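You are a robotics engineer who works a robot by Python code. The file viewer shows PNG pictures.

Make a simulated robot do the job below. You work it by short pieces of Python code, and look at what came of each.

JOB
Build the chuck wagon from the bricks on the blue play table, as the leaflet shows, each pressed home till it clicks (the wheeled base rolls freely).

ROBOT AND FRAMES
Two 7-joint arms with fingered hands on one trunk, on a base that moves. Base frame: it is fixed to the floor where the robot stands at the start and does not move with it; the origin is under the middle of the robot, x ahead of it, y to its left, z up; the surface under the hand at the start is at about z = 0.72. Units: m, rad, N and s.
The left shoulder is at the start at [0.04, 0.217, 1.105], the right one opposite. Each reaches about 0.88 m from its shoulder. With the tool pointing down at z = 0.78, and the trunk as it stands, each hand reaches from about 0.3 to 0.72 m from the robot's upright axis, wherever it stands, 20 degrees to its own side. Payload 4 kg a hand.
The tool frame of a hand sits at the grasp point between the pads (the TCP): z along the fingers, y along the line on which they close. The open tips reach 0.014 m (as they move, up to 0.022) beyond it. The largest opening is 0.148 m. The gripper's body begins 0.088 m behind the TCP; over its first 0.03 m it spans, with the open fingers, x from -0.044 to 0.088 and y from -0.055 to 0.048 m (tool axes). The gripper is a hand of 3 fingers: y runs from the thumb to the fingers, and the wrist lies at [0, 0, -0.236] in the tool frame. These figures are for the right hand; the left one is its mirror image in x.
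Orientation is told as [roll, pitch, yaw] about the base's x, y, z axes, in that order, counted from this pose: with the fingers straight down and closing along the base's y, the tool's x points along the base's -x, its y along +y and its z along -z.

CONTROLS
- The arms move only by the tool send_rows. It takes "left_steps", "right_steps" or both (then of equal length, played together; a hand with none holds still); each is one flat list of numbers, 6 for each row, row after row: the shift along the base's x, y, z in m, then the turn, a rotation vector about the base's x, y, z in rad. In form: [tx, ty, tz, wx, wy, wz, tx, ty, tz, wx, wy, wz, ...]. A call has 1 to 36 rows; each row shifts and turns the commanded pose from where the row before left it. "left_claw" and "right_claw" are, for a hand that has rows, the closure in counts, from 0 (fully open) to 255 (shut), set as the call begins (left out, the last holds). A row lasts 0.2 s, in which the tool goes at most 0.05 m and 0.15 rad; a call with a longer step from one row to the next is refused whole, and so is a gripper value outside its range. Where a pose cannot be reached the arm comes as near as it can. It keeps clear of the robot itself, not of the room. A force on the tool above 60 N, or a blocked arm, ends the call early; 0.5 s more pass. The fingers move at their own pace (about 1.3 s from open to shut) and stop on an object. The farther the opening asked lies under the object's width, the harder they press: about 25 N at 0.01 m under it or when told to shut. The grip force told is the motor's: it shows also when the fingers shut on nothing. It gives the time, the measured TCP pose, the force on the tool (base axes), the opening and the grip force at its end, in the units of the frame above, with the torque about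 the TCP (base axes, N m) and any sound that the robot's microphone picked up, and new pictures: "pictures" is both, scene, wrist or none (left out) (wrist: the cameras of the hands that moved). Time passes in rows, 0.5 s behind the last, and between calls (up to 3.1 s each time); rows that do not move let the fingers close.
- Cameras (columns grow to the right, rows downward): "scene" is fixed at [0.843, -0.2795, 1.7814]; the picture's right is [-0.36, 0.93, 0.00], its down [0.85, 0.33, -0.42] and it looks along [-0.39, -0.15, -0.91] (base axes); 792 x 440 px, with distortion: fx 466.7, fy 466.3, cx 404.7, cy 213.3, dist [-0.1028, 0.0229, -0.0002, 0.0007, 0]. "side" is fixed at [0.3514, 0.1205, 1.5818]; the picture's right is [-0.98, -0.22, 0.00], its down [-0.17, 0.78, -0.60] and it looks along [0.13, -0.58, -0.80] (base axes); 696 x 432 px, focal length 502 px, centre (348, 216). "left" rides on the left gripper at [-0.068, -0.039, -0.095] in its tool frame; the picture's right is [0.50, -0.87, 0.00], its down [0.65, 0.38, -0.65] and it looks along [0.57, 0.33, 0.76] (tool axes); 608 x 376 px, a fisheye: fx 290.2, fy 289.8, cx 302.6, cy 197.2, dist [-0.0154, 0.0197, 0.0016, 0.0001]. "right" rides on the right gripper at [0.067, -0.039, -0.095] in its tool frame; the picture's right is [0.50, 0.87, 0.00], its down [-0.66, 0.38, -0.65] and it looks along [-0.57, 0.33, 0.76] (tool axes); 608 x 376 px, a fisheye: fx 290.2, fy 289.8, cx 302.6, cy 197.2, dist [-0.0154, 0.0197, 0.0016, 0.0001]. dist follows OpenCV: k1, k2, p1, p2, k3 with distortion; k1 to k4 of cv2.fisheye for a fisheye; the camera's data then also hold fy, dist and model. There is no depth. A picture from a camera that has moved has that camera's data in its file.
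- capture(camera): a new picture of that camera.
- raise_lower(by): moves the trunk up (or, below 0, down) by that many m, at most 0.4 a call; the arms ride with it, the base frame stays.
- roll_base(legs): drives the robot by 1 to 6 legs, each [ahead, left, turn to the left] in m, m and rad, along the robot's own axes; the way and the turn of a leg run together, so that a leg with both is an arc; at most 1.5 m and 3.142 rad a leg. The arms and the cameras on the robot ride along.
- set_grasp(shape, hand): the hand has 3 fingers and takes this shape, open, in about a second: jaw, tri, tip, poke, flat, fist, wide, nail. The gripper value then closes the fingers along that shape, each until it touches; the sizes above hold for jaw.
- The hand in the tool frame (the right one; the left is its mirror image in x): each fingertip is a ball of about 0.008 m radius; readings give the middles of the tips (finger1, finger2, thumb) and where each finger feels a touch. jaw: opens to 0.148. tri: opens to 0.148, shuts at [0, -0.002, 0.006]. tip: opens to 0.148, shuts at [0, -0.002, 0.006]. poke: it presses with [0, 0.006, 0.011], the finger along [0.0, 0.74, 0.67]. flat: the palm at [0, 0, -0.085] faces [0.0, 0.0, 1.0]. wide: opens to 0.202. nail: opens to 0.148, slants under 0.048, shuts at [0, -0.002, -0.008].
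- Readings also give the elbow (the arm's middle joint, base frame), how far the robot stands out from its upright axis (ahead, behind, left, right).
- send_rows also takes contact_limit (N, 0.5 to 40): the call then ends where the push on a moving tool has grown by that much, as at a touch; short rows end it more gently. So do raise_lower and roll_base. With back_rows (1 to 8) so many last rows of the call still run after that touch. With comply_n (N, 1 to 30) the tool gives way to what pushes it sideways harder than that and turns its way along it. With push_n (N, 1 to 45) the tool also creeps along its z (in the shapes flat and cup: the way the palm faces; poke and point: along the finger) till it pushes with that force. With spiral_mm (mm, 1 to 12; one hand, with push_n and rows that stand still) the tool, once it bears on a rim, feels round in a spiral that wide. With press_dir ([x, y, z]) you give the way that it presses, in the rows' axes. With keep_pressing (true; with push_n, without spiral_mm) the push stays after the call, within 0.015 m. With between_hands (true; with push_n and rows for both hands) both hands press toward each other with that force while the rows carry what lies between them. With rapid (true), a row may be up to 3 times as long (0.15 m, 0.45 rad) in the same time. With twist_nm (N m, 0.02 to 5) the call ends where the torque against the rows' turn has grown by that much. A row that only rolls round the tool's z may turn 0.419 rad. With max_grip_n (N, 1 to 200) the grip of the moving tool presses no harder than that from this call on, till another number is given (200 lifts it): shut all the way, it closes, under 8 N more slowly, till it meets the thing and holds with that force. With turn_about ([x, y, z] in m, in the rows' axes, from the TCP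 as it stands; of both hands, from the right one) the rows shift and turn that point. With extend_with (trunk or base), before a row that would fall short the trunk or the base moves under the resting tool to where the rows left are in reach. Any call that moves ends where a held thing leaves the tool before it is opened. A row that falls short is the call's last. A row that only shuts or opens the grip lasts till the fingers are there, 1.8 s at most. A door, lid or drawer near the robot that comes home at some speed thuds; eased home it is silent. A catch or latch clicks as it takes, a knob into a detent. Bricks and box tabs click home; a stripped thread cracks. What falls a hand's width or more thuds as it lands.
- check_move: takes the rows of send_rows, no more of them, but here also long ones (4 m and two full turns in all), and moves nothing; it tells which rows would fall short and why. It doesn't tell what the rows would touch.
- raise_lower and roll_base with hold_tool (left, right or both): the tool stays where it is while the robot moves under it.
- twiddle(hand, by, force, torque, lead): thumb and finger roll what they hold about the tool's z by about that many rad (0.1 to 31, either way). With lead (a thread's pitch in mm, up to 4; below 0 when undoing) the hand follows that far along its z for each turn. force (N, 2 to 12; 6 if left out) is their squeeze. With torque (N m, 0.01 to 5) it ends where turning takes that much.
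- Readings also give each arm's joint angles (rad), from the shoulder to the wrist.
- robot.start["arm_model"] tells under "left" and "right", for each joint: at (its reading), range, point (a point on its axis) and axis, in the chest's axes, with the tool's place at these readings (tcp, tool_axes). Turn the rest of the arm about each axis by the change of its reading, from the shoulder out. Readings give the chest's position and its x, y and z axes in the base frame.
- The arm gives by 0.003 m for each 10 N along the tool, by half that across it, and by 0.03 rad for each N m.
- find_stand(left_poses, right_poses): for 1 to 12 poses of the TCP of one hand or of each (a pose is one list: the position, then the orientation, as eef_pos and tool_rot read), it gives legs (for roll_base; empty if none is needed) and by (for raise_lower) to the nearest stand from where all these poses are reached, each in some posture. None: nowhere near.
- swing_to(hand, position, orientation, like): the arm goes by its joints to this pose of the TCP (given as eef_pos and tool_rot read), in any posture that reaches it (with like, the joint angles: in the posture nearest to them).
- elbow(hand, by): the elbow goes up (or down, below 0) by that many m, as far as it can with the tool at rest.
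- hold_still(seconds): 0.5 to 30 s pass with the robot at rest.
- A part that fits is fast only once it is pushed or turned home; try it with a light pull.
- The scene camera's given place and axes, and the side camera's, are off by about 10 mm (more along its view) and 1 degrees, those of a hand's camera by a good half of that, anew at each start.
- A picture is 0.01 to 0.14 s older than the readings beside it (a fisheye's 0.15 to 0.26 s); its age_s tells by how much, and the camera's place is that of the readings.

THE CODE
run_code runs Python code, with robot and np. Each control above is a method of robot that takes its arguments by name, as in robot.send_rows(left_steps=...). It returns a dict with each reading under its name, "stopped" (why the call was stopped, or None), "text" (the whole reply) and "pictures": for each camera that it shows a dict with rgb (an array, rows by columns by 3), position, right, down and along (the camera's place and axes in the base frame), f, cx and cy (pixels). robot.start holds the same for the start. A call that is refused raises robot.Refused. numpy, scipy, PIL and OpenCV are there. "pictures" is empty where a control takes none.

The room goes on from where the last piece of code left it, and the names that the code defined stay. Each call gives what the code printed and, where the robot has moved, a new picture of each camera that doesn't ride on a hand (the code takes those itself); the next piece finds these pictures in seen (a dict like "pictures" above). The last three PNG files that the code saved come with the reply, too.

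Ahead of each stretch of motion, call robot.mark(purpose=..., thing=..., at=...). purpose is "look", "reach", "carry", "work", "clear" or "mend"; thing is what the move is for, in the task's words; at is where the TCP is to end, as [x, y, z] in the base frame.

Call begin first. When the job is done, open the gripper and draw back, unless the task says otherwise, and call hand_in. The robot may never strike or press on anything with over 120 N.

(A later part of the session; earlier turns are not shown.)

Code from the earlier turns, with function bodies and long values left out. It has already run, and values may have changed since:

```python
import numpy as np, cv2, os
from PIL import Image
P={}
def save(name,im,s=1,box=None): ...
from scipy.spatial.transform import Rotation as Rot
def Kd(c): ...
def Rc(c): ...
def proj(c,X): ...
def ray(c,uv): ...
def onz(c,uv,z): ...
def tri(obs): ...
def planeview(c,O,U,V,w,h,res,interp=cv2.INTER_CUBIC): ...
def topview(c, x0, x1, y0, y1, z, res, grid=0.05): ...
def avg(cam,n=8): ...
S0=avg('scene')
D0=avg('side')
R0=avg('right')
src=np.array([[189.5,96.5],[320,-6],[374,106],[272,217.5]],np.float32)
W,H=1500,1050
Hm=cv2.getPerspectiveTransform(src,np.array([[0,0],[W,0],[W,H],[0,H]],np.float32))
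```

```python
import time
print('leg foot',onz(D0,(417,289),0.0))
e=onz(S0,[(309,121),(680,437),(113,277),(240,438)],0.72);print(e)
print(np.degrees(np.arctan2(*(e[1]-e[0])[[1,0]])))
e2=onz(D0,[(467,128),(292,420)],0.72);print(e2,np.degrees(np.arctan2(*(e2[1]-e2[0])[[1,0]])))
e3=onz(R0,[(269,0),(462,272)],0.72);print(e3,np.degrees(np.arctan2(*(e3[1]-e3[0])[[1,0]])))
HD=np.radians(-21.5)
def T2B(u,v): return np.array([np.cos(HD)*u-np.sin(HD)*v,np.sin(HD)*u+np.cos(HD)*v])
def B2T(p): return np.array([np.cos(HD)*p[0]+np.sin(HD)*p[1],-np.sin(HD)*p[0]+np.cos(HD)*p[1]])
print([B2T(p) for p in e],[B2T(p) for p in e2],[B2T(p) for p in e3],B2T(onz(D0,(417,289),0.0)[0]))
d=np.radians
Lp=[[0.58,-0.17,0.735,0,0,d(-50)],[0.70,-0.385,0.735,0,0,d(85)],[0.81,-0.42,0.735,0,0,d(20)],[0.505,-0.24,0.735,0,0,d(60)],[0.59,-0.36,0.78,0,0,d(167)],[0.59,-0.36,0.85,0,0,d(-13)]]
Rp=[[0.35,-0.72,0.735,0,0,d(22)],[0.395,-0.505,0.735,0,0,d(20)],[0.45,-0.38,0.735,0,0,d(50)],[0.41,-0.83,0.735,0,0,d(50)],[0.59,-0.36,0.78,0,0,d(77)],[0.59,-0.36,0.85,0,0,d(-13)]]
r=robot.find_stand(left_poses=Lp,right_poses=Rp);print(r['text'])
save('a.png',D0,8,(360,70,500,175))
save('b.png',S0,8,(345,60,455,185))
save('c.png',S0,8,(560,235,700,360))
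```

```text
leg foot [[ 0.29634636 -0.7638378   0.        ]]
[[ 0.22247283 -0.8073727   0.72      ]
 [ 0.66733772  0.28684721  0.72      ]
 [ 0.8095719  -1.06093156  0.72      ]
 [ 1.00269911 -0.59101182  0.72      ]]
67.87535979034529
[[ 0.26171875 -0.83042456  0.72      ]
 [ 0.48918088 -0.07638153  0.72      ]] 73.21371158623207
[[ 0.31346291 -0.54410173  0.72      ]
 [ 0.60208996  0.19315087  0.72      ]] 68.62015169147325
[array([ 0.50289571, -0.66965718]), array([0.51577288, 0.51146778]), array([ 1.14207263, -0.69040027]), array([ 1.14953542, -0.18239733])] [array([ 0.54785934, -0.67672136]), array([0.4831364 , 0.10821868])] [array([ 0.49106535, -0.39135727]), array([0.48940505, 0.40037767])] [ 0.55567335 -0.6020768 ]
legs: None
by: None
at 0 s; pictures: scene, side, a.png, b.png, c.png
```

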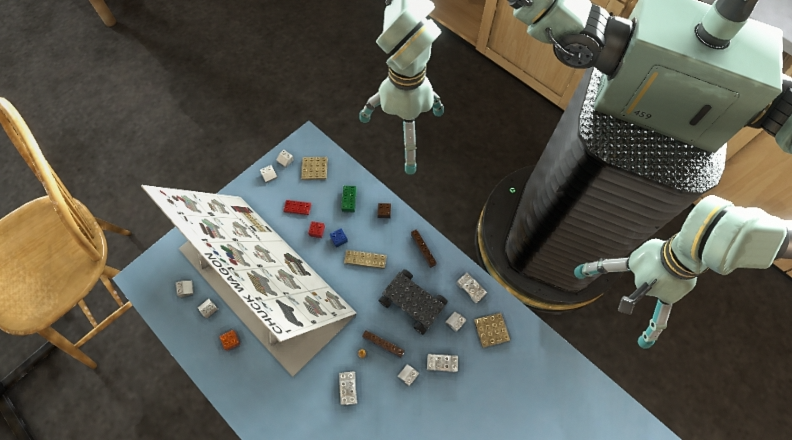

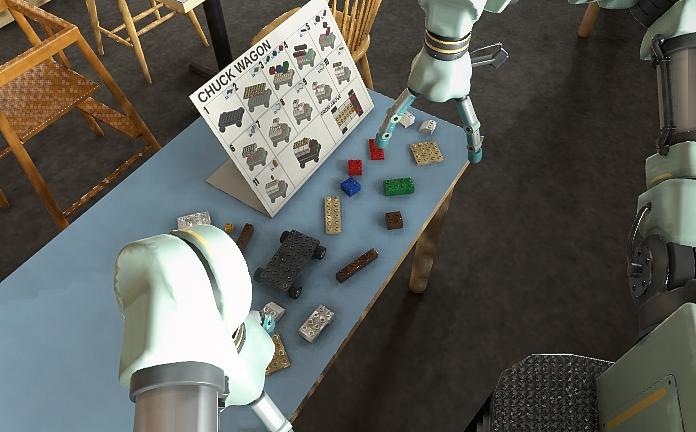

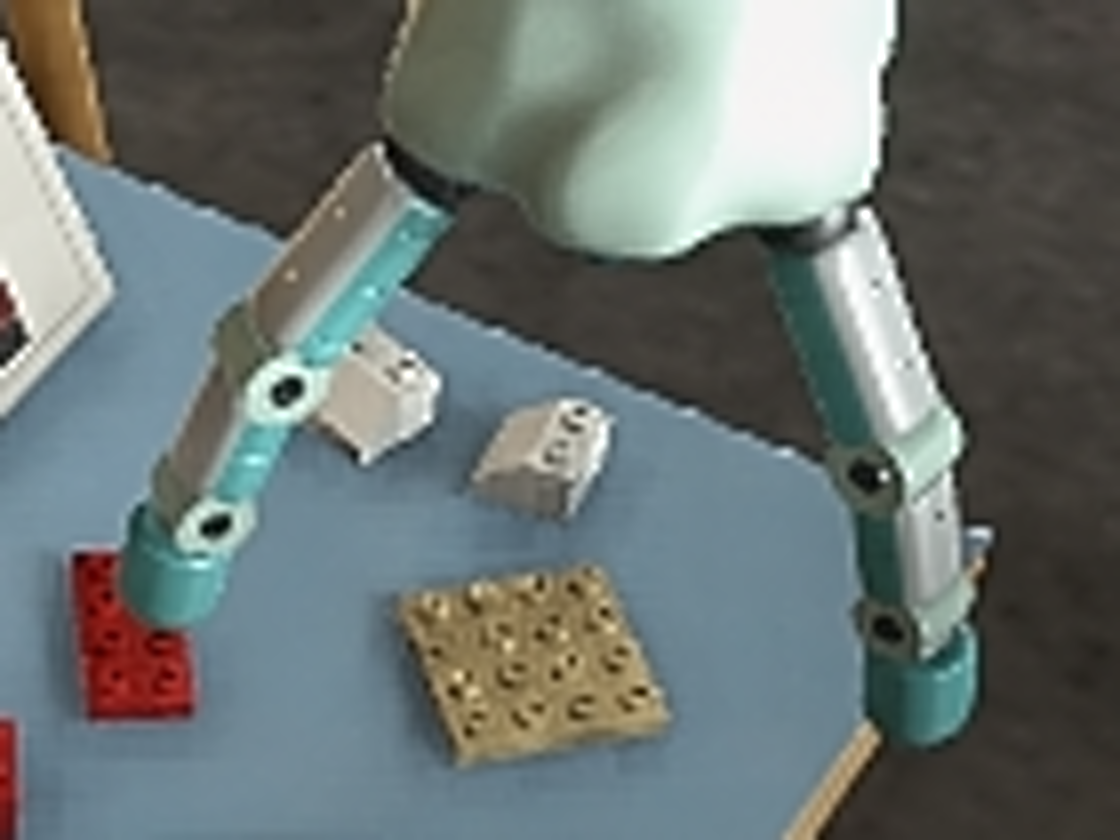

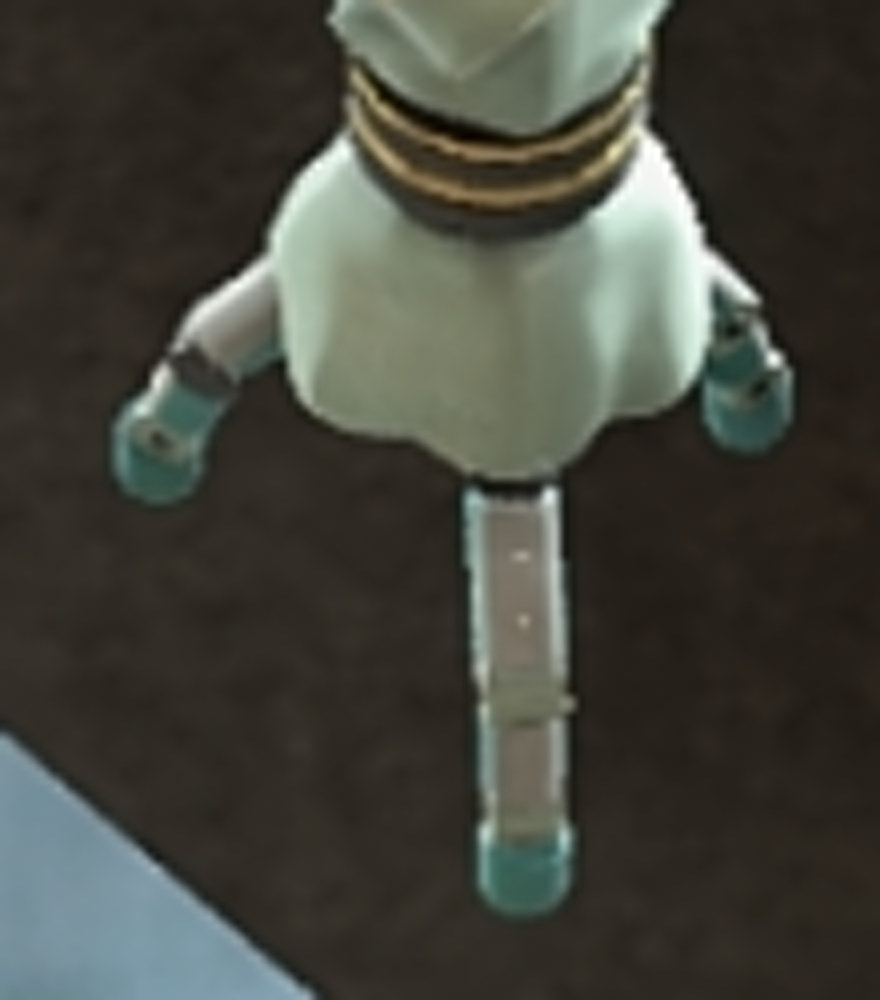

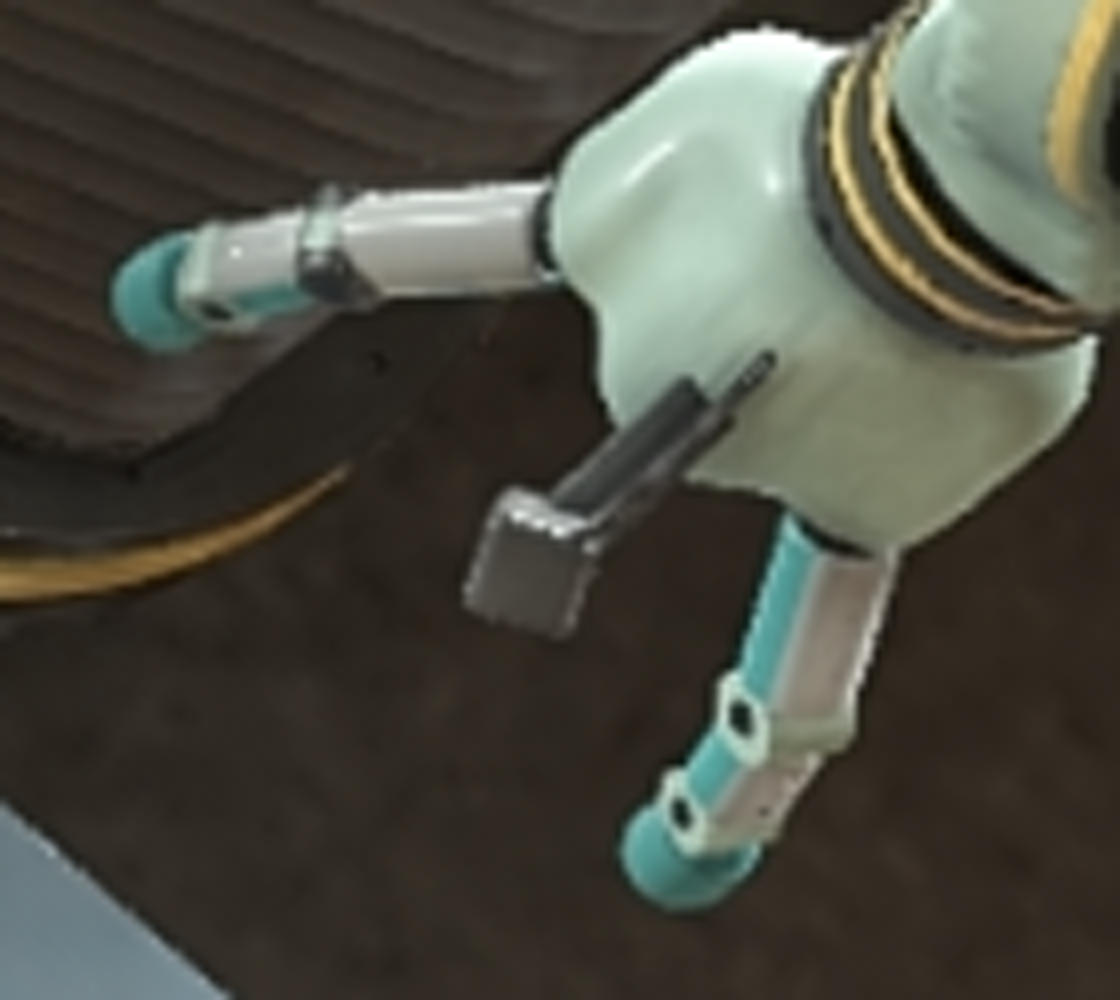

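```python
AM=robot.start['arm_model']
R0t=np.diag([-1.,1,-1])
def Rtool(rpy): return Rot.from_euler('xyz',rpy).as_matrix()@R0t
def Ryaw(y): return Rtool([0,0,y])
def rpy(R): return Rot.from_matrix(R@R0t).as_euler('xyz')
def rv(a,t):
    a=np.asarray(a,float);a=a/np.linalg.norm(a);K=np.array([[0,-a[2],a[1]],[a[2],0,-a[0]],[-a[1],a[0],0]]);return np.eye(3)+np.sin(t)*K+(1-np.cos(t))*K@K
def fk(h,q):
    m=AM[h];R=np.eye(3);t=np.zeros(3);pts=[];axs=[]
    for i in range(7):
        p=np.array(m['point'][i]);a=np.array(m['axis'][i])
        pts.append(R@p+t);axs.append(R@a)
        Ri=rv(a,q[i]-m['at'][i]); t=R@(p-Ri@p)+t; R=R@Ri
    return R@np.array(m['tcp'])+t,R@np.array(m['tool_axes']).T,np.array(pts),np.array(axs)
def ik(h,p,R,q0,it=60):
    m=AM[h];lo,hi=np.array(m['range']).T;q=np.array(q0,float)
    for k in range(it):
        tp,tR,pts,axs=fk(h,q)
        e=np.r_[p-tp,0.3*Rot.from_matrix(R@tR.T).as_rotvec()]
        if np.linalg.norm(e)<1e-4:break
        J=np.r_[np.cross(axs,tp-pts).T,0.3*axs.T]
        dq=J.T@np.linalg.solve(J@J.T+1e-4*np.eye(6),e)
        dq*=min(1,0.4/np.abs(dq).max()); q=np.clip(q+dq,lo+0.03,hi-0.03)
    return q,np.linalg.norm(e)
for h in ['left','right']:
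    p,R,pts,axs=fk(h,AM[h]['at']);print(np.linalg.norm(pts[3]-pts[1]),np.linalg.norm(pts[5]-pts[3]))
parts={'plateL':(0.59,-0.17,'left'),'plateR':(0.357,-0.723,'right'),'green':(0.405,-0.603,'right'),'blue':(0.512,-0.583,'right'),'n16':(0.46,-0.382,'right'),'f16':(0.706,-0.385,'left'),'brown':(0.403,-0.507,'right'),'archn':(0.515,-0.24,'left'),'archf':(0.822,-0.42,'left'),'slc':(0.415,-0.83,'right'),'cone':(0.743,-0.42,'left'),'wagL':(0.59,-0.36,'left'),'wagR':(0.59,-0.36,'right')}
def chestT(u,v,hd,z=1.104):
    Rz=rv([0,0,1],hd);return Rz,np.r_[T2B(u,v),z]+Rz@[0.004,0,0]
for (u,v,z) in [(0.25,-0.2,1.104),(0.25,-0.2,1.05),(0.29,-0.2,1.104),(0.29,-0.2,1.05)]:
    Rz,t=chestT(u,v,HD,z);print(u,v,z)
    for n,(x,y,h) in parts.items():
        p=Rz.T@(np.array([x-0.008,y+0.003,0.735])-t)
        best=min((ik(h,p,Rz.T@Ryaw(yy),AM[h]['at']) for yy in [0,1]),key=lambda a:a[1])
        pts=fk(h,best[0])[2]
        print('  ',n,np.round(p,2),'err %.3f'%best[1],np.round(best[0],2),np.round(pts[3],2))
```

```text
0.3665310628036865 0.2793679652358158
0.3664509380531042 0.2793974588288161
0.25 -0.2 1.104
   plateL [ 0.35  0.26 -0.37] err 0.000 [ 1.31  1.   -1.76  2.24 -2.42  1.61  0.62] [ 0.25  0.51 -0.06]
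   plateR [ 0.33 -0.34 -0.37] err 0.000 [-1.12  2.18  0.38  2.21 -2.12  0.9   1.18] [ 0.24 -0.51  0.07]
   green [ 0.34 -0.21 -0.37] err 0.064 [-1.12  2.54  0.49  2.31 -2.24  0.83  2.78] [ 0.32 -0.41  0.11]
   blue [ 0.43 -0.15 -0.37] err 0.133 [-1.12  2.54  0.69  1.99 -1.87  0.88  2.44] [ 0.33 -0.41  0.12]
   n16 [ 0.31  0.01 -0.37] err 0.295 [-1.12  2.54  0.96  2.36 -2.3   1.16  2.24] [ 0.33 -0.4   0.12]
   f16 [ 0.54  0.1  -0.37] err 0.000 [ 1.37  0.37 -1.68  1.42 -2.22  1.63  0.39] [ 0.38  0.32 -0.07]
   brown [ 0.3  -0.12 -0.37] err 0.160 [-1.12  2.54  0.71  2.44 -2.39  1.05  2.08] [ 0.33 -0.41  0.12]
   archn [ 0.3   0.17 -0.37] err 0.000 [ 1.28  0.73 -1.79  2.38 -2.56  1.75  0.97] [ 0.31  0.44 -0.09]
   archf [ 0.66  0.11 -0.37] err 0.000 [ 1.39 -0.02 -1.78  0.35 -1.91  1.59 -1.29] [ 0.39  0.18 -0.07]
   slc [ 0.43 -0.42 -0.37] err 0.003 [-1.12  2.25  0.33  1.75 -1.56  0.79  0.56] [ 0.26 -0.49  0.08]
   cone [ 0.58  0.08 -0.37] err 0.000 [ 1.43  0.23 -1.78  1.11 -2.04  1.54 -0.74] [ 0.39  0.27 -0.06]
   wagL [ 0.42  0.08 -0.37] err 0.000 [ 1.42  0.44 -1.83  1.9  -2.27  1.57 -0.14] [ 0.37  0.35 -0.06]
   wagR [ 0.42  0.08 -0.37] err 0.356 [-1.12  2.54  1.01  1.99 -1.98  1.07  2.87] [ 0.33 -0.4   0.13]
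0.25 -0.2 1.05
   plateL [ 0.35  0.26 -0.32] err 0.000 [ 1.44  1.02 -1.72  2.31 -2.32  1.71  0.59] [ 0.25  0.51 -0.03]
   plateR [ 0.33 -0.34 -0.32] err 0.000 [-0.95  2.1   0.41  2.27 -2.02  1.08  2.01] [ 0.21 -0.52  0.09]
   green [ 0.34 -0.21 -0.32] err 0.000 [-1.12  2.52  0.6   2.36 -2.07  0.97  1.59] [ 0.32 -0.41  0.11]
   blue [ 0.43 -0.15 -0.32] err 0.080 [-1.12  2.54  0.78  2.02 -1.8   1.03  2.31] [ 0.33 -0.4   0.12]
   n16 [ 0.31  0.01 -0.32] err 0.245 [-1.12  2.54  1.13  2.37 -2.15  1.31  2.97] [ 0.33 -0.4   0.13]
   f16 [ 0.54  0.1  -0.32] err 0.000 [ 1.53  0.38 -1.77  1.48 -2.07  1.62 -0.58] [ 0.39  0.33 -0.02]
   brown [ 0.3  -0.12 -0.32] err 0.103 [-1.12  2.54  0.83  2.47 -2.19  1.13  2.93] [ 0.33 -0.4   0.12]
   archn [ 0.3   0.17 -0.32] err 0.000 [ 1.4   0.74 -1.71  2.45 -2.43  1.82  0.96] [ 0.32  0.44 -0.05]
   archf [ 0.66  0.11 -0.32] err 0.000 [ 1.47  0.07 -1.7   0.56 -2.02  1.7  -0.22] [ 0.4   0.21 -0.04]
   slc [ 0.43 -0.42 -0.32] err 0.000 [-1.02  2.13  0.46  1.81 -1.68  1.06  0.48] [ 0.22 -0.52  0.09]
   cone [ 0.58  0.08 -0.32] err 0.000 [ 1.52  0.25 -1.78  1.18 -2.01  1.62 -0.75] [ 0.4   0.28 -0.02]
   wagL [ 0.42  0.08 -0.32] err 0.000 [ 1.43  0.46 -1.67  1.96 -2.29  1.78  0.76] [ 0.37  0.35 -0.05]
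   wagR [ 0.42  0.08 -0.32] err 0.320 [-1.12  2.54  1.09  1.97 -1.87  1.16  2.74] [ 0.33 -0.4   0.13]
0.29 -0.2 1.104
   plateL [ 0.31  0.26 -0.37] err 0.000 [ 1.4   1.02 -1.93  2.38 -2.46  1.54 -0.22] [ 0.25  0.52 -0.05]
   plateR [ 0.29 -0.34 -0.37] err 0.000 [-1.11  2.09  0.35  2.33 -2.29  0.98  1.25] [ 0.22 -0.53  0.06]
   green [ 0.3  -0.21 -0.37] err 0.070 [-1.12  2.54  0.46  2.44 -2.44  0.9   2.97] [ 0.32 -0.41  0.11]
   blue [ 0.39 -0.15 -0.37] err 0.122 [-1.12  2.54  0.67  2.13 -2.02  0.9   2.62] [ 0.33 -0.41  0.12]
   n16 [ 0.27  0.01 -0.37] err 0.316 [-1.12  2.54  0.97  2.48 -2.42  1.24  2.41] [ 0.33 -0.4   0.12]
   f16 [ 0.5   0.1  -0.37] err 0.000 [ 1.36  0.43 -1.69  1.61 -2.27  1.65  0.52] [ 0.37  0.34 -0.07]
   brown [ 0.26 -0.12 -0.37] err 0.206 [-1.12  2.54  0.7   2.48 -2.52  1.14  2.21] [ 0.33 -0.41  0.12]
   archn [ 0.26  0.17 -0.37] err 0.011 [ 1.25  0.72 -1.83  2.48 -2.66  1.81  1.08] [ 0.31  0.44 -0.1 ]
   archf [ 0.62  0.11 -0.37] err 0.000 [ 1.42  0.2  -1.78  0.91 -1.99  1.54 -0.93] [ 0.39  0.26 -0.06]
   slc [ 0.39 -0.42 -0.37] err 0.000 [-1.1   2.1   0.39  1.9  -1.81  0.9   0.67] [ 0.22 -0.52  0.06]
   cone [ 0.54  0.08 -0.37] err 0.000 [ 1.37  0.32 -1.68  1.35 -2.21  1.63  0.38] [ 0.38  0.3  -0.07]
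   wagL [ 0.38  0.08 -0.37] err 0.000 [ 1.32  0.47 -1.73  2.05 -2.43  1.74  0.89] [ 0.36  0.36 -0.09]
   wagR [ 0.38  0.08 -0.37] err 0.351 [-1.12  2.54  1.04  2.11 -2.09  1.14  2.97] [ 0.33 -0.4   0.13]
0.29 -0.2 1.05
   plateL [ 0.31  0.26 -0.32] err 0.000 [ 1.41  1.07 -1.73  2.45 -2.38  1.73  0.68] [ 0.24  0.52 -0.04]
   plateR [ 0.29 -0.34 -0.32] err 0.000 [-0.9   2.01  0.36  2.4  -2.15  1.15  2.07] [ 0.18 -0.54  0.08]
   green [ 0.3  -0.21 -0.32] err 0.011 [-1.12  2.52  0.56  2.48 -2.23  0.99  1.77] [ 0.32 -0.41  0.11]
   blue [ 0.39 -0.15 -0.32] err 0.067 [-1.12  2.54  0.77  2.17 -1.91  1.03  2.48] [ 0.33 -0.4   0.12]
   n16 [ 0.27  0.01 -0.32] err 0.266 [-1.12  2.54  1.09  2.48 -2.22  1.25  2.3 ] [ 0.33 -0.4   0.13]
   f16 [ 0.5   0.1  -0.32] err 0.000 [ 1.53  0.44 -1.78  1.67 -2.11  1.62 -0.44] [ 0.38  0.35 -0.02]
   brown [ 0.26 -0.12 -0.32] err 0.160 [-1.12  2.54  0.83  2.48 -2.3   1.19  2.07] [ 0.33 -0.4   0.12]
   archn [ 0.26  0.17 -0.32] err 0.046 [ 1.37  0.73 -1.74  2.48 -2.5   1.87  1.09] [ 0.32  0.44 -0.06]
   archf [ 0.62  0.11 -0.32] err 0.000 [ 1.48  0.24 -1.69  0.99 -2.08  1.69  0.05] [ 0.4   0.28 -0.03]
   slc [ 0.39 -0.42 -0.32] err 0.000 [-0.93  2.05  0.38  1.95 -1.79  1.08  0.57] [ 0.19 -0.53  0.09]
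   cone [ 0.54  0.08 -0.32] err 0.000 [ 1.53  0.33 -1.77  1.41 -2.06  1.62 -0.59] [ 0.39  0.31 -0.02]
   wagL [ 0.38  0.08 -0.32] err 0.000 [ 1.51  0.46 -1.79  2.11 -2.24  1.67 -0.03] [ 0.38  0.36 -0.03]
   wagR [ 0.38  0.08 -0.32] err 0.316 [-1.12  2.54  1.11  2.09 -1.95  1.18  2.89] [ 0.33 -0.4   0.13]
at 0 s; pictures: none, as the robot has not moved
```

```python
Rz,t=chestT(0.26,-0.2,HD,1.08)
seed=[1.4,0.8,-1.76,2.1,-2.3,1.6,0]
for n,(x,y,h) in parts.items():
    p=Rz.T@(np.array([x-0.008,y+0.003,0.735])-t)
    q,e=ik(h,p,Rz.T@Ryaw(0),seed)
    print('  ',h,n,np.round(p,2),'err %.3f'%e,np.round(q,2),np.round(fk(h,q)[2][3],2))
q0=np.array(AM['right']['at'])
for tgt,yw in [([0.33,-0.30,1.02],d(0)),([0.35,-0.33,1.02],d(-20))]:
  p=np.array(tgt)-[0.004,-0.0025,1.104]
  for seed in [[1.9,0.9,-1.9,2.1,-2.0,1.9,1.0],[2.2,0.9,-2.2,2.1,-2.0,1.9,1.0]]:
    q,e=ik('right',p,Ryaw(yw),seed);print(np.round(q,2),e)
    for s in np.linspace(0,1,7):
        a,R,pts,_=fk('right',q0+(q-q0)*s);print('    ',np.round(a+[0,0,1.104],2),np.round(R[:,2],2),np.round(pts[3]+[0,0,1.104],2))
```

```text
left plateL [ 0.34  0.26 -0.35] err 0.000 [ 1.47  1.01 -1.89  2.31 -2.35  1.57 -0.31] [ 0.25  0.51 -0.03]
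   right plateR [ 0.32 -0.34 -0.35] err 0.000 [ 1.08  1.29 -1.42  2.27 -2.4   1.69  1.68] [ 0.15 -0.56 -0.06]
   right green [ 0.33 -0.21 -0.35] err 0.000 [ 1.06  0.9  -1.39  2.36 -2.61  1.99  1.96] [ 0.26 -0.48 -0.11]
   right blue [ 0.42 -0.15 -0.35] err 0.000 [ 1.15  0.66 -1.38  2.01 -2.56  2.    1.84] [ 0.32 -0.42 -0.12]
   right n16 [ 0.3   0.01 -0.35] err 0.000 [ 1.07  0.19 -1.48  2.17 -2.83  2.31  2.25] [ 0.36 -0.25 -0.17]
   left f16 [ 0.53  0.1  -0.35] err 0.000 [ 1.48  0.39 -1.78  1.5  -2.1   1.57 -0.53] [ 0.38  0.33 -0.04]
   right brown [ 0.29 -0.12 -0.35] err 0.000 [ 1.04  0.61 -1.44  2.44 -2.78  2.22  2.16] [ 0.31 -0.4  -0.15]
   left archn [ 0.29  0.17 -0.35] err 0.000 [ 1.41  0.72 -1.87  2.45 -2.48  1.7   0.07] [ 0.32  0.44 -0.05]
   left archf [ 0.65  0.11 -0.35] err 0.000 [ 1.45  0.1  -1.8   0.64 -1.92  1.6  -1.12] [ 0.4   0.23 -0.05]
   right slc [ 0.42 -0.42 -0.35] err 0.000 [ 1.19  1.23 -1.45  1.82 -2.24  1.65  1.3 ] [ 0.18 -0.55 -0.05]
   left cone [ 0.57  0.08 -0.35] err 0.000 [ 1.47  0.26 -1.78  1.21 -2.04  1.57 -0.7 ] [ 0.39  0.28 -0.04]
   left wagL [ 0.41  0.08 -0.35] err 0.000 [ 1.44  0.45 -1.78  1.97 -2.28  1.64 -0.14] [ 0.37  0.35 -0.05]
   right wagR [ 0.41  0.08 -0.35] err 0.000 [ 1.15  0.03 -1.41  1.63 -2.72  2.15  1.99] [ 0.37 -0.19 -0.14]
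[ 2.11  1.14 -1.65  2.26 -1.88  2.16  1.97] 5.176212052836122e-06
     [ 0.34 -0.47  1.03] [ 0.01 -0.   -1.  ] [ 0.07 -0.54  1.26]
     [ 0.31 -0.47  1.01] [ 0.03  0.13 -0.99] [ 0.03 -0.57  1.21]
     [ 0.3  -0.44  0.98] [ 0.03  0.26 -0.97] [ 0.03 -0.58  1.16]
     [ 0.31 -0.39  0.97] [ 0.01  0.33 -0.94] [ 0.06 -0.58  1.12]
     [ 0.32 -0.34  0.97] [-0.03  0.32 -0.95] [ 0.11 -0.57  1.11]
     [ 0.33 -0.31  0.99] [-0.04  0.2  -0.98] [ 0.16 -0.56  1.14]
     [ 0.33 -0.3   1.02] [ 0.  0. -1.] [ 0.19 -0.53  1.2 ]
[ 2.31  1.13 -1.9   2.26 -1.78  2.02  2.  ] 5.5113115461671884e-06
     [ 0.34 -0.47  1.03] [ 0.01 -0.   -1.  ] [ 0.07 -0.54  1.26]
     [ 0.31 -0.47  1.  ] [ 0.04  0.14 -0.99] [ 0.03 -0.57  1.21]
     [ 0.31 -0.44  0.98] [ 0.05  0.29 -0.96] [ 0.03 -0.58  1.15]
     [ 0.32 -0.38  0.96] [ 0.02  0.37 -0.93] [ 0.07 -0.58  1.11]
     [ 0.33 -0.33  0.97] [-0.03  0.35 -0.94] [ 0.12 -0.57  1.11]
     [ 0.33 -0.3   0.99] [-0.04  0.22 -0.97] [ 0.16 -0.55  1.15]
     [ 0.33 -0.3   1.02] [ 0.  0. -1.] [ 0.18 -0.53  1.22]
[ 2.11  1.18 -1.69  2.17 -1.97  2.22  2.14] 4.7724925203342825e-05
     [ 0.34 -0.47  1.03] [ 0.01 -0.   -1.  ] [ 0.07 -0.54  1.26]
     [ 0.31 -0.48  1.01] [ 0.03  0.11 -0.99] [ 0.03 -0.56  1.21]
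     [ 0.3  -0.46  0.98] [ 0.03  0.23 -0.97] [ 0.03 -0.58  1.16]
     [ 0.31 -0.42  0.97] [ 0.01  0.3  -0.95] [ 0.06 -0.58  1.12]
     [ 0.33 -0.37  0.97] [-0.02  0.29 -0.96] [ 0.1  -0.57  1.11]
     [ 0.34 -0.34  0.99] [-0.03  0.19 -0.98] [ 0.15 -0.56  1.13]
     [ 0.35 -0.33  1.02] [ 0.  0. -1.] [ 0.18 -0.54  1.19]
[ 2.31  1.17 -1.94  2.17 -1.86  2.07  2.19] 4.053371803751185e-05
     [ 0.34 -0.47  1.03] [ 0.01 -0.   -1.  ] [ 0.07 -0.54  1.26]
     [ 0.31 -0.48  1.01] [ 0.04  0.13 -0.99] [ 0.03 -0.57  1.21]
     [ 0.31 -0.45  0.97] [ 0.04  0.27 -0.96] [ 0.03 -0.58  1.15]
     [ 0.32 -0.4   0.96] [ 0.02  0.35 -0.94] [ 0.06 -0.58  1.12]
     [ 0.34 -0.36  0.97] [-0.02  0.33 -0.94] [ 0.11 -0.57  1.11]
     [ 0.35 -0.33  0.99] [-0.03  0.21 -0.98] [ 0.15 -0.56  1.15]
     [ 0.35 -0.33  1.02] [ 0.  0. -1.] [ 0.17 -0.54  1.21]
at 0 s; pictures: none, as the robot has not moved
```

```python
ST={'r':robot.start}
def upd(r):
    if 'left_eef_pos' in r: ST['r']=r
    return r
def pose(h):
    r=ST['r'];return np.array(r[h+'_eef_pos'],float),Rtool(r[h+'_tool_rot'])
def show(r,hs=('left','right')):
    s='t=%.1f stopped=%s'%(r.get('t',-1),r['stopped'])
    for k in r:
        if 'sound' in k or 'heard' in k: s+=' %s=%s'%(k,r[k])
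    print(s)
    for h in hs:
        print(' ',h,'p',np.round(r[h+'_eef_pos'],4),'rot',np.round(np.degrees(r[h+'_tool_rot']),1),'F',r[h+'_wrist_force'],'open',r[h+'_opening'],'gf',r[h+'_gripper_force'],'q',np.round(r[h+'_joint angles'],2))
robot.mark(purpose='reach',thing='tan 4x4 plate',at=[0.35,-0.72,0.73])
dxy=T2B(0.26,-0.2)-np.array([0.0004,-0.001]); th=HD-0.003
loc=rv([0,0,1],-(0.003+th/2))[:2,:2]@dxy/np.sinc(th/2/np.pi)
print(dxy,loc,th)
r=upd(robot.roll_base(legs=[[float(loc[0]),float(loc[1]),float(th)]]))
print(r['text'])
```

```text
[ 0.16820832 -0.28037383] [ 0.21848655 -0.2458676 ] -0.3782457891787809
t: 3.0
left_eef_pos: [0.627, -0.4755, 1.0424]
left_tool_rot: [0.003, 0.002, -0.38]
left_wrist_force: [0.5, -0.7, -0.6]
left_ft_torque: [-0.02, 0.01, 0.02]
left_opening: 0.1478
left_gripper_force: 0.1
left_shape: jaw
left_fingertips: [[-0.0715, 0.041, 0.0053], [0.0707, 0.0404, 0.0064], [0.0, -0.0813, 0.0058]]
left_joint angles: [1.995, 0.148, -1.662, 1.372, -1.815, 1.993, -1.012]
left_elbow: [0.6026, -0.1934, 1.2539]
right_eef_pos: [0.3145, -0.8484, 1.0288]
right_tool_rot: [0.002, 0.003, -0.382]
right_wrist_force: [0.5, -0.3, 0.4]
right_ft_torque: [0.01, -0.01, -0.01]
right_opening: 0.1477
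right_gripper_force: 0.1
right_shape: jaw
right_fingertips: [[0.0714, 0.0408, 0.0062], [-0.0713, 0.0415, 0.0057], [-0.0006, -0.0821, 0.0058]]
right_joint angles: [-0.038, 2.004, 0.168, 1.897, -1.717, 1.868, 1.342]
right_elbow: [0.032, -0.8144, 1.2624]
trunk travel left (down, up): [-0.275, 0.231]
robot x, y, heading: [0.1635, -0.2784, -0.378]
stands out: [0.595, 0.276, 0.304, 0.624]
chest position: [0.17, -0.2839, 1.1044]
chest axes: [[0.9283, -0.3718, -0.0035], [0.3718, 0.9283, 0.0016], [0.0027, -0.0028, 1.0]]
at 3 s; pictures: scene, side
```

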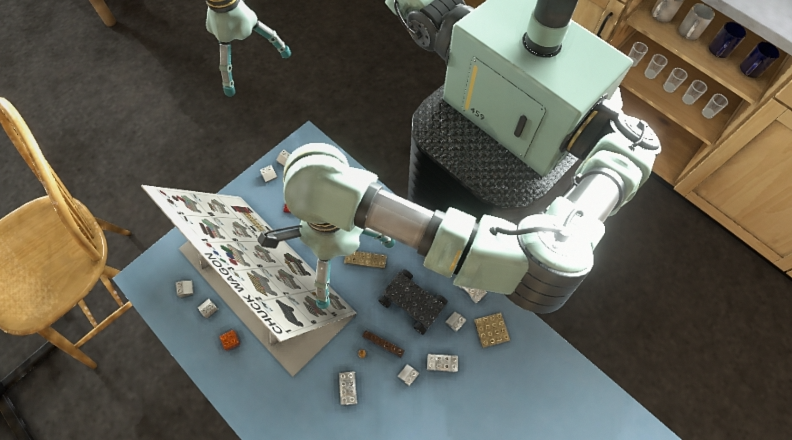

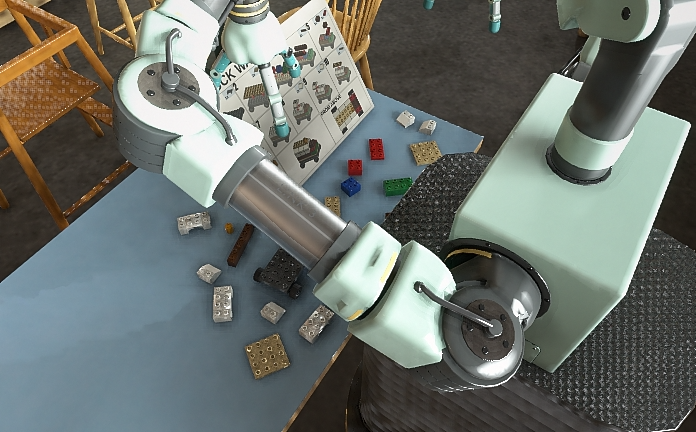

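```python
PICS={}
def snap(h,name,n=4):
    rs=[robot.capture(camera=h) for _ in range(n)]
    c=dict(rs[-1]['pictures'][h]); c['rgb']=np.clip(np.mean([x['pictures'][h]['rgb'].astype(float) for x in rs],0)+.5,0,255).astype(np.uint8)
    upd(rs[-1]); c['hand']=h
    if h in('left','right'):
        c['tp'],c['tR']=pose(h); c['tips']=np.array(ST['r'][h+'_fingertips'])
    PICS[name]=c; return c
r=robot.capture(camera='left');print(list(r.keys()),r['text'])
L1=snap('left','L1');R1=snap('right','R1')
save('a.png',L1,2);save('b.png',R1,2)
for c in (L1,R1):
    print(c['tR'].T@(c['position']-c['tp']),Rc(c)@c['tR'])
print(onz(R0,[(59,46),(229,195)],0.722),[B2T(p) for p in onz(R0,[(59,46),(229,195)],0.722)])
```

```text
['stopped', 'text', 'taken', 'pictures'] taken
[-0.06671402 -0.04050873 -0.09515557] [[ 0.49994147 -0.86605694 -0.00197558]
 [ 0.65641406  0.38040875 -0.65146739]
 [ 0.56495938  0.32439876  0.75867406]]
[ 0.06709315 -0.03872208 -0.09407678] [[ 4.98948104e-01  8.66631538e-01  7.52291215e-04]
 [-6.55304627e-01  3.77848068e-01 -6.54069326e-01]
 [-5.67121358e-01  3.25853670e-01  7.56434234e-01]]
[[ 0.49657665 -0.85069032  0.722     ]
 [ 0.6455549  -0.46040824  0.722     ]] [array([ 0.77380268, -0.60950127]), array([ 0.7693758 , -0.19177525])]
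at 3 s; pictures: a.png, b.png
```

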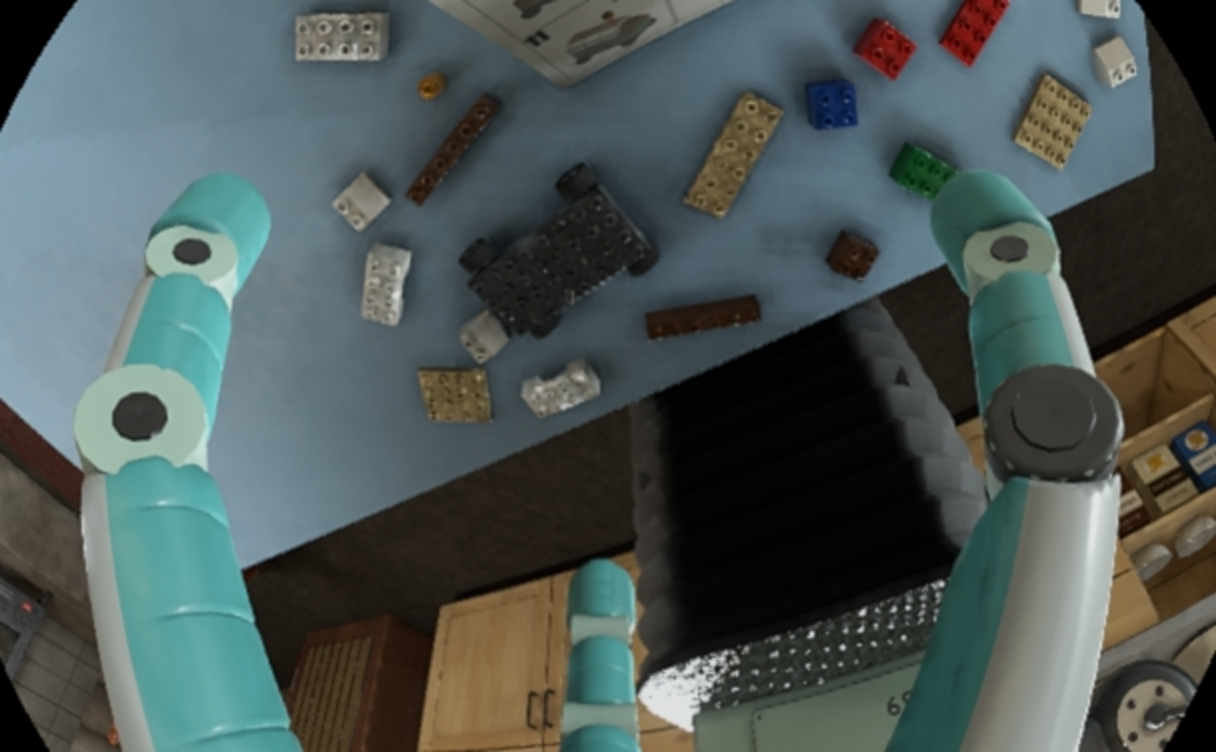

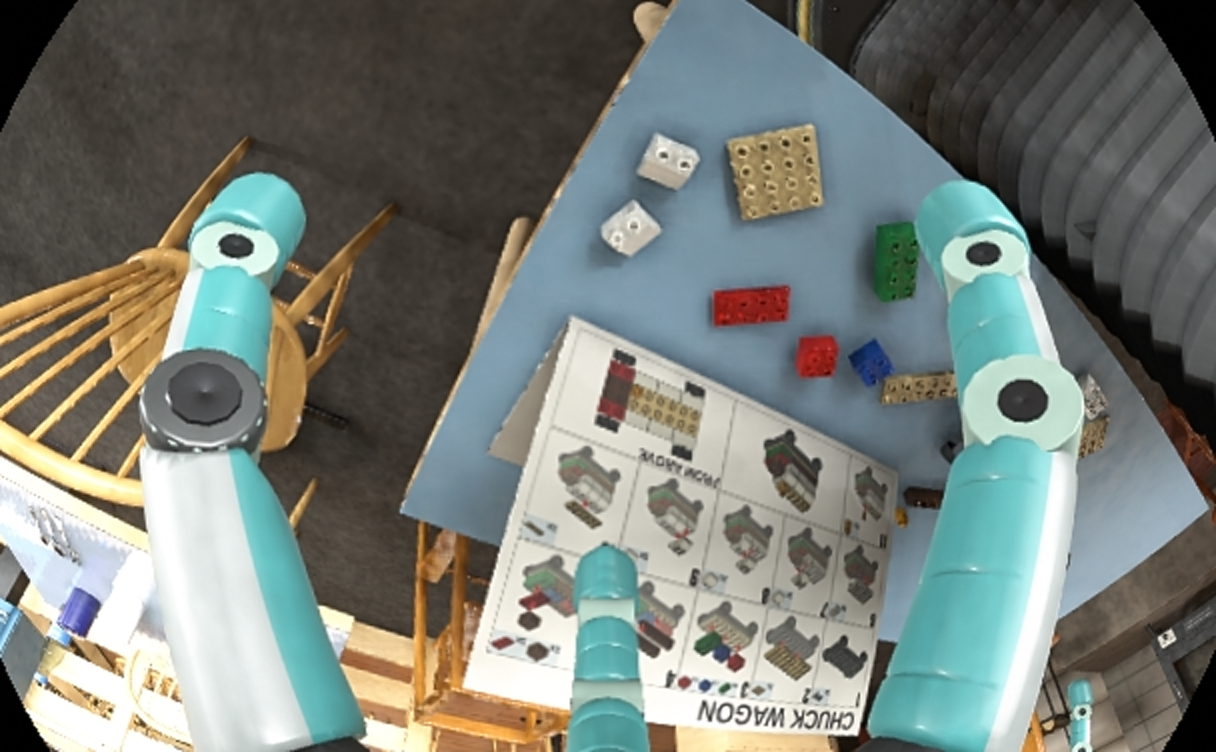

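```python
LF={}
LF['BR']=tri([(R0,(59,46)),(R1,(285.5,158))]);LF['BL']=tri([(R0,(229,195)),(R1,(448.5,233)),(L1,(283,43))])
LF['TL']=tri([(R1,(430,367.5)),(S0,(275,341))]);LF['TR']=tri([(R1,(232,344)),(S0,(142,185))])
for k,v in LF.items():print(k,np.round(v[0],3),np.round(B2T(v[0]),3),v[1])
CAMT={'right':(np.array([0.067,-0.039,-0.095]),np.array([[.5,.866,0],[-.6555,.3784,-.6536],[-.566,.3268,.7568]])),
      'left':(np.array([-0.067,-0.039,-0.095]),np.array([[.5,-.866,0],[.6555,.3784,-.6536],[.566,.3268,.7568]]))}
def camat(h,p,R):
    t,M=CAMT[h];c=dict(R1);c['position']=p+R@t;c['right'],c['down'],c['along']=M@R.T;return c
BL,BR,TL,TR=[LF[k][0] for k in('BL','BR','TL','TR')]
def lp(a,b):return (TL*(1-a)+TR*a)*(1-b)+(BL*(1-a)+BR*a)*b
for (u,v,z,yw,tilt) in [(0.70,-0.42,0.95,-35,20),(0.72,-0.43,0.93,-40,25),(0.72,-0.45,0.93,-30,25),(0.70,-0.44,0.93,-35,15)]:
    p=np.r_[T2B(u,v),z];az=d(yw+30);R=rv([np.sin(az),-np.cos(az),0],d(tilt))@Ryaw(d(yw))
    c=camat('right',p,R);print(u,v,z,yw,tilt,'cam',np.round(B2T(c['position']),3),c['position'][2].round(3),'f2',np.round(B2T(p+R@[-.071,.041,.006]),3),(p+R@[-.071,.041,.006])[2].round(3))
    print('  corners',proj(c,[TL,TR,BL,BR]).round().tolist(),'step3',proj(c,[lp(.41,.1),lp(.59,.1),lp(.41,.39),lp(.59,.39)]).round().tolist())
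```

```text
BR [ 0.497 -0.85   0.724] [ 0.774 -0.609] [array([-0.4,  0.6]), array([ 0.2, -0.7])]
BL [ 0.648 -0.46   0.717] [ 0.772 -0.191] [array([ 0. , -0.7]), array([-0.5,  0.6]), array([-0.3,  1. ])]
TL [ 0.797 -0.52   0.985] [ 0.932 -0.192] [array([-5.1,  2.6]), array([ 7.3, -1.3])]
TR [ 0.637 -0.909  0.99 ] [ 0.926 -0.612] [array([-5.5,  3.2]), array([4.5, 2. ])]
0.7 -0.42 0.95 -35 20 cam [ 0.599 -0.45 ] 1.013 f2 [ 0.776 -0.398] 0.972
  corners [[413.0, 318.0], [80.0, 296.0], [446.0, 96.0], [126.0, 28.0]] step3 [[297.0, 299.0], [229.0, 294.0], [309.0, 220.0], [238.0, 212.0]]
0.72 -0.43 0.93 -40 25 cam [ 0.612 -0.452] 0.983 f2 [ 0.795 -0.415] 0.959
  corners [[446.0, 311.0], [102.0, 306.0], [478.0, 74.0], [124.0, 20.0]] step3 [[327.0, 298.0], [256.0, 297.0], [339.0, 216.0], [263.0, 211.0]]
0.72 -0.45 0.93 -30 25 cam [ 0.617 -0.491] 0.983 f2 [ 0.791 -0.422] 0.959
  corners [[417.0, 314.0], [79.0, 302.0], [464.0, 97.0], [131.0, -3.0]] step3 [[311.0, 299.0], [243.0, 296.0], [328.0, 220.0], [256.0, 211.0]]
0.7 -0.44 0.93 -35 15 cam [ 0.605 -0.469] 1.002 f2 [ 0.777 -0.417] 0.945
  corners [[428.0, 348.0], [88.0, 329.0], [458.0, 125.0], [138.0, 52.0]] step3 [[314.0, 333.0], [245.0, 330.0], [327.0, 255.0], [256.0, 247.0]]
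at 3 s; pictures: none, as the robot has not moved
```

```python
def V2R(v): return Rot.from_rotvec([v[4],v[5],0]).as_matrix()@Ryaw(v[3])
YAW={'left':-0.38,'right':-0.38}
def R2V(p,R,yref):
    z=R[:,2];ax=np.cross([0,0,-1],z);s=np.linalg.norm(ax);tv=ax/max(s,1e-12)*np.arctan2(s,-z[2])
    y=rpy(Rot.from_rotvec(-tv).as_matrix()@R)[2];y+=2*np.pi*np.round((yref-y)/2/np.pi)
    return np.r_[p,y,tv[:2]]
def cur(h):
    v=R2V(*pose(h),YAW[h]);YAW[h]=v[3];return v
def W(p,yaw,tilt=(0,0)): return np.r_[p[0],p[1],p[2],d(yaw),tilt[0],tilt[1]]
def densepath(pts,rad=0.04):
    pts=[np.array(p,float) for p in pts];out=[pts[0]]
    for i in range(1,len(pts)-1):
        a,b,c=pts[i-1:i+2];la=np.linalg.norm((b-a)[:3]);lb=np.linalg.norm((c-b)[:3])
        s=b+(a-b)*min(0.45,rad/max(la,1e-6));e=b+(c-b)*min(0.45,rad/max(lb,1e-6))
        out+= [(1-t)**2*s+2*t*(1-t)*b+t*t*e for t in np.linspace(0,1,9)]
    out.append(pts[-1]);return np.array(out)
def timing(Pp,vmax,wmax):
    dd=np.diff(Pp,axis=0)
    c=np.maximum(np.linalg.norm(dd[:,:3],axis=1)/vmax,np.linalg.norm(dd[:,3:],axis=1)/wmax)+1e-9
    return np.r_[0,np.cumsum(c)]
def plan(paths,vmax=0.04,wmax=0.135,rad=0.04,ease=True,nmin=1,start=None):
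    D={h:densepath([(start or {}).get(h,cur(h))]+list(p),rad) for h,p in paths.items()}
    T={h:timing(D[h],vmax,wmax) for h in D};tm=max(t[-1] for t in T.values())
    n=max(nmin,int(np.ceil(tm+(1.3 if ease and tm>1.2 else 0))))
    w=np.ones(n)
    if ease and n>=3: w[0]=0.5;w[-1]=0.3
    if ease and n>=5: w[-2]=0.85
    while tm/w.sum()>1.05: w=np.r_[w[:1],1,w[1:]]
    s=np.r_[0,np.cumsum(w)]/w.sum();rows={};ends={}
    for h in D:
        V=np.array([np.interp(s*T[h][-1],T[h],D[h][:,k]) for k in range(6)]).T
        rows[h]=np.array([np.r_[V[i+1,:3]-V[i,:3],Rot.from_matrix(V2R(V[i+1])@V2R(V[i]).T).as_rotvec()] for i in range(len(V)-1)]);ends[h]=V[-1]
    return rows,ends
def claw(o): return int(round(np.clip(255*(1-o/0.148),0,255)))
def go(paths,op=None,hold=0,check=False,quiet=False,vmax=0.04,wmax=0.135,rad=0.04,ease=True,nmin=1,start=None,**kw):
    rows,ends=plan(paths,vmax,wmax,rad,ease,nmin,start)
    if hold: rows={h:np.r_[v,np.zeros((hold,6))] for h,v in rows.items()}
    n=len(next(iter(rows.values())))
    if check:
        r=robot.check_move(**{h+'_steps':[float(x) for x in v[:36].ravel()] for h,v in rows.items()});print(n,'rows:',r['text']);return r
    for i in range(0,n,36):
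        a={h+'_steps':[float(x) for x in v[i:i+36].ravel()] for h,v in rows.items()}
        for h,o in (op or {}).items(): a[h+'_claw']=claw(o)
        r=upd(robot.send_rows(**a,**kw))
        if r['stopped']:break
    for h in paths:
        if not r['stopped']: YAW[h]=ends[h][3]
    if not quiet:
        show(r,list(paths))
        for h in paths: e=cur(h)-ends[h];print('   miss mm',np.round(e[:3]*1e3,1),'deg',np.round(np.degrees(e[3:]),2))
    return r
upd(r if 'left_eef_pos' in r else ST['r'])
pl={'left':[W([0.60,-0.30,0.99],50),W([0.58,-0.165,0.87],125)]}
go(pl,check=True)
robot.mark(purpose='reach',thing='left tan 4x4 plate',at=[0.58,-0.165,0.87])
r=go(pl)
L2=snap('left','L2');save('a.png',L2,2)
p=np.r_[T2B(0.72,-0.43),0.93];az=d(5);Rv=rv([np.sin(az),-np.cos(az),0],d(20))@Ryaw(d(-25))
def chest():
    r=ST['r'];return np.array(r['chest axes']).T,np.array(r['chest position'])
Cz,Ct=chest()
q,e=ik('right',Cz.T@(p-Ct),Cz.T@Rv,[1.7,1.0,-1.6,2.1,-2.0,1.9,1.7]);print(np.round(q,2),e)
q0=np.array(ST['r']['right_joint angles'])
for s in np.linspace(0,1,7):
    a,R,pts,_=fk('right',q0+(q-q0)*s);a=Cz@a+Ct;print('    ',np.round(B2T(a),2),a[2].round(2),np.round(R[:,2],2),np.round(pts[3]+[0,0,1.104],2))
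```

```text
21 rows: every row is in reach
left fingertips at the last pose, as now bent (base frame): [[0.505, -0.129, 0.865], [0.587, -0.245, 0.865], [0.647, -0.117, 0.865]]
t=8.4 stopped=None
  left p [ 0.5798 -0.1634  0.8706] rot [-3.000e-01 -1.000e-01  1.249e+02] F [-0.5, 0.7, 0.6] open 0.1478 gf 0.1 q [ 1.5   1.07 -1.47  2.4  -2.22  1.99  1.66]
   miss mm [-0.2  1.6  0.6] deg [-0.1   0.21 -0.2 ]
[ 1.61  1.01 -1.46  2.18 -2.21  1.69  2.29] 4.3450095825964526e-05
     [ 0.6  -0.67] 1.03 [ 0. -0. -1.] [ 0.07 -0.54  1.26]
     [ 0.59 -0.69] 0.99 [ 0.06  0.08 -0.99] [ 0.04 -0.57  1.2 ]
     [ 0.6  -0.66] 0.94 [ 0.11  0.17 -0.98] [ 0.05 -0.58  1.14]
     [ 0.63 -0.62] 0.91 [ 0.14  0.23 -0.96] [ 0.08 -0.58  1.09]
     [ 0.66 -0.55] 0.9 [ 0.18  0.26 -0.95] [ 0.14 -0.56  1.07]
     [ 0.7  -0.48] 0.91 [ 0.22  0.23 -0.95] [ 0.2  -0.54  1.08]
     [ 0.72 -0.43] 0.93 [ 0.31  0.15 -0.94] [ 0.25 -0.51  1.12]
at 8 s; pictures: scene, side, a.png
```

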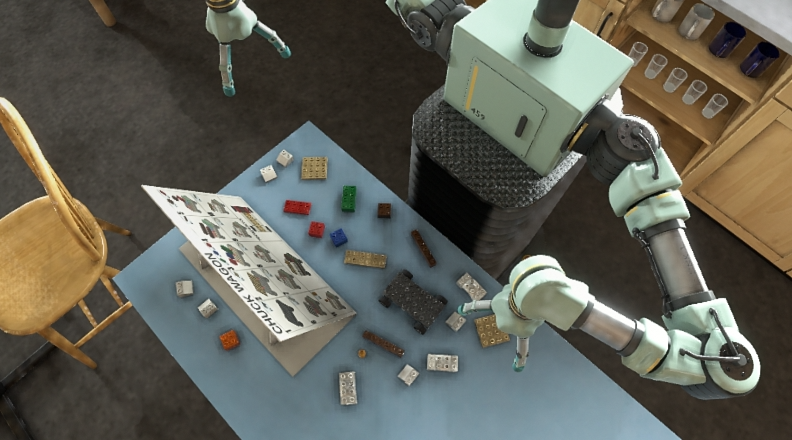

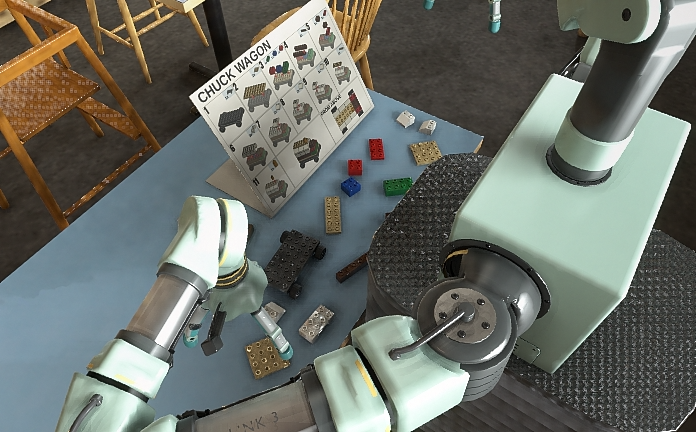

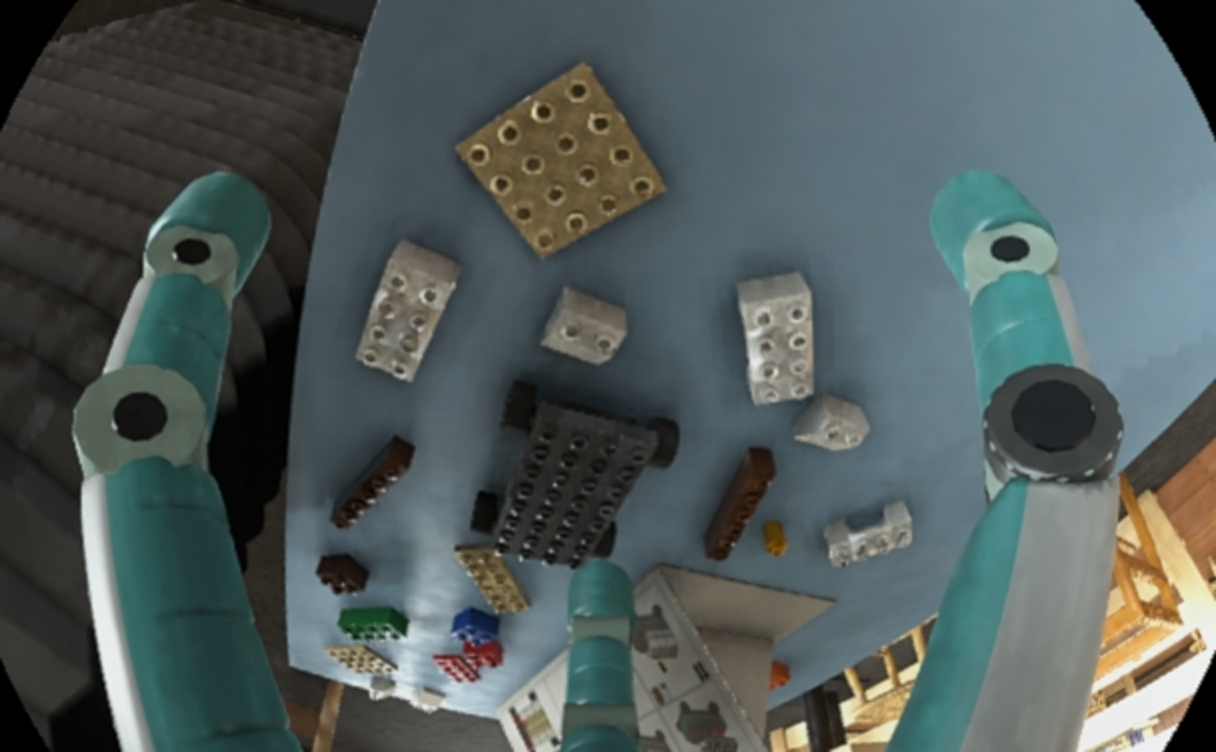

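```python
robot.mark(purpose='look',thing='leaflet',at=[float(x) for x in p])
r=upd(robot.swing_to(hand='right',position=[float(x) for x in p],orientation=[float(x) for x in rpy(Rv)],like=[float(x) for x in q]));show(r)
R2=snap('right','R2',10)
save('a.png',R2['rgb'][::-1,::-1],2)
U=(BR-BL);U[2]=0;U/=np.linalg.norm(U);Nn=np.array([-U[1],U[0],0]);Vd=-(Nn*0.5+np.array([0,0,0.866]))
O=np.r_[BL[:2],0.722]-Vd*0.297
LV=planeview(R2,O-U*0.01-Vd*0.01,U,Vd,0.44,0.315,0.0003)
save('b.png',LV)
```

```text
t=13.2 stopped=None
  left p [ 0.5789 -0.1624  0.8704] rot [ -0.3   0.  124.9] F [0.0, -0.7, 0.1] open 0.1478 gf 0.0 q [ 1.46  1.07 -1.44  2.4  -2.25  2.    1.66]
  right p [ 0.5122 -0.6636  0.9295] rot [ 10.2 -17.1 -26.5] F [-0.5, 0.5, 0.0] open 0.1477 gf 0.1 q [ 1.59  1.01 -1.44  2.2  -2.23  1.71  2.3 ]
at 13 s; pictures: scene, side, a.png, b.png
```

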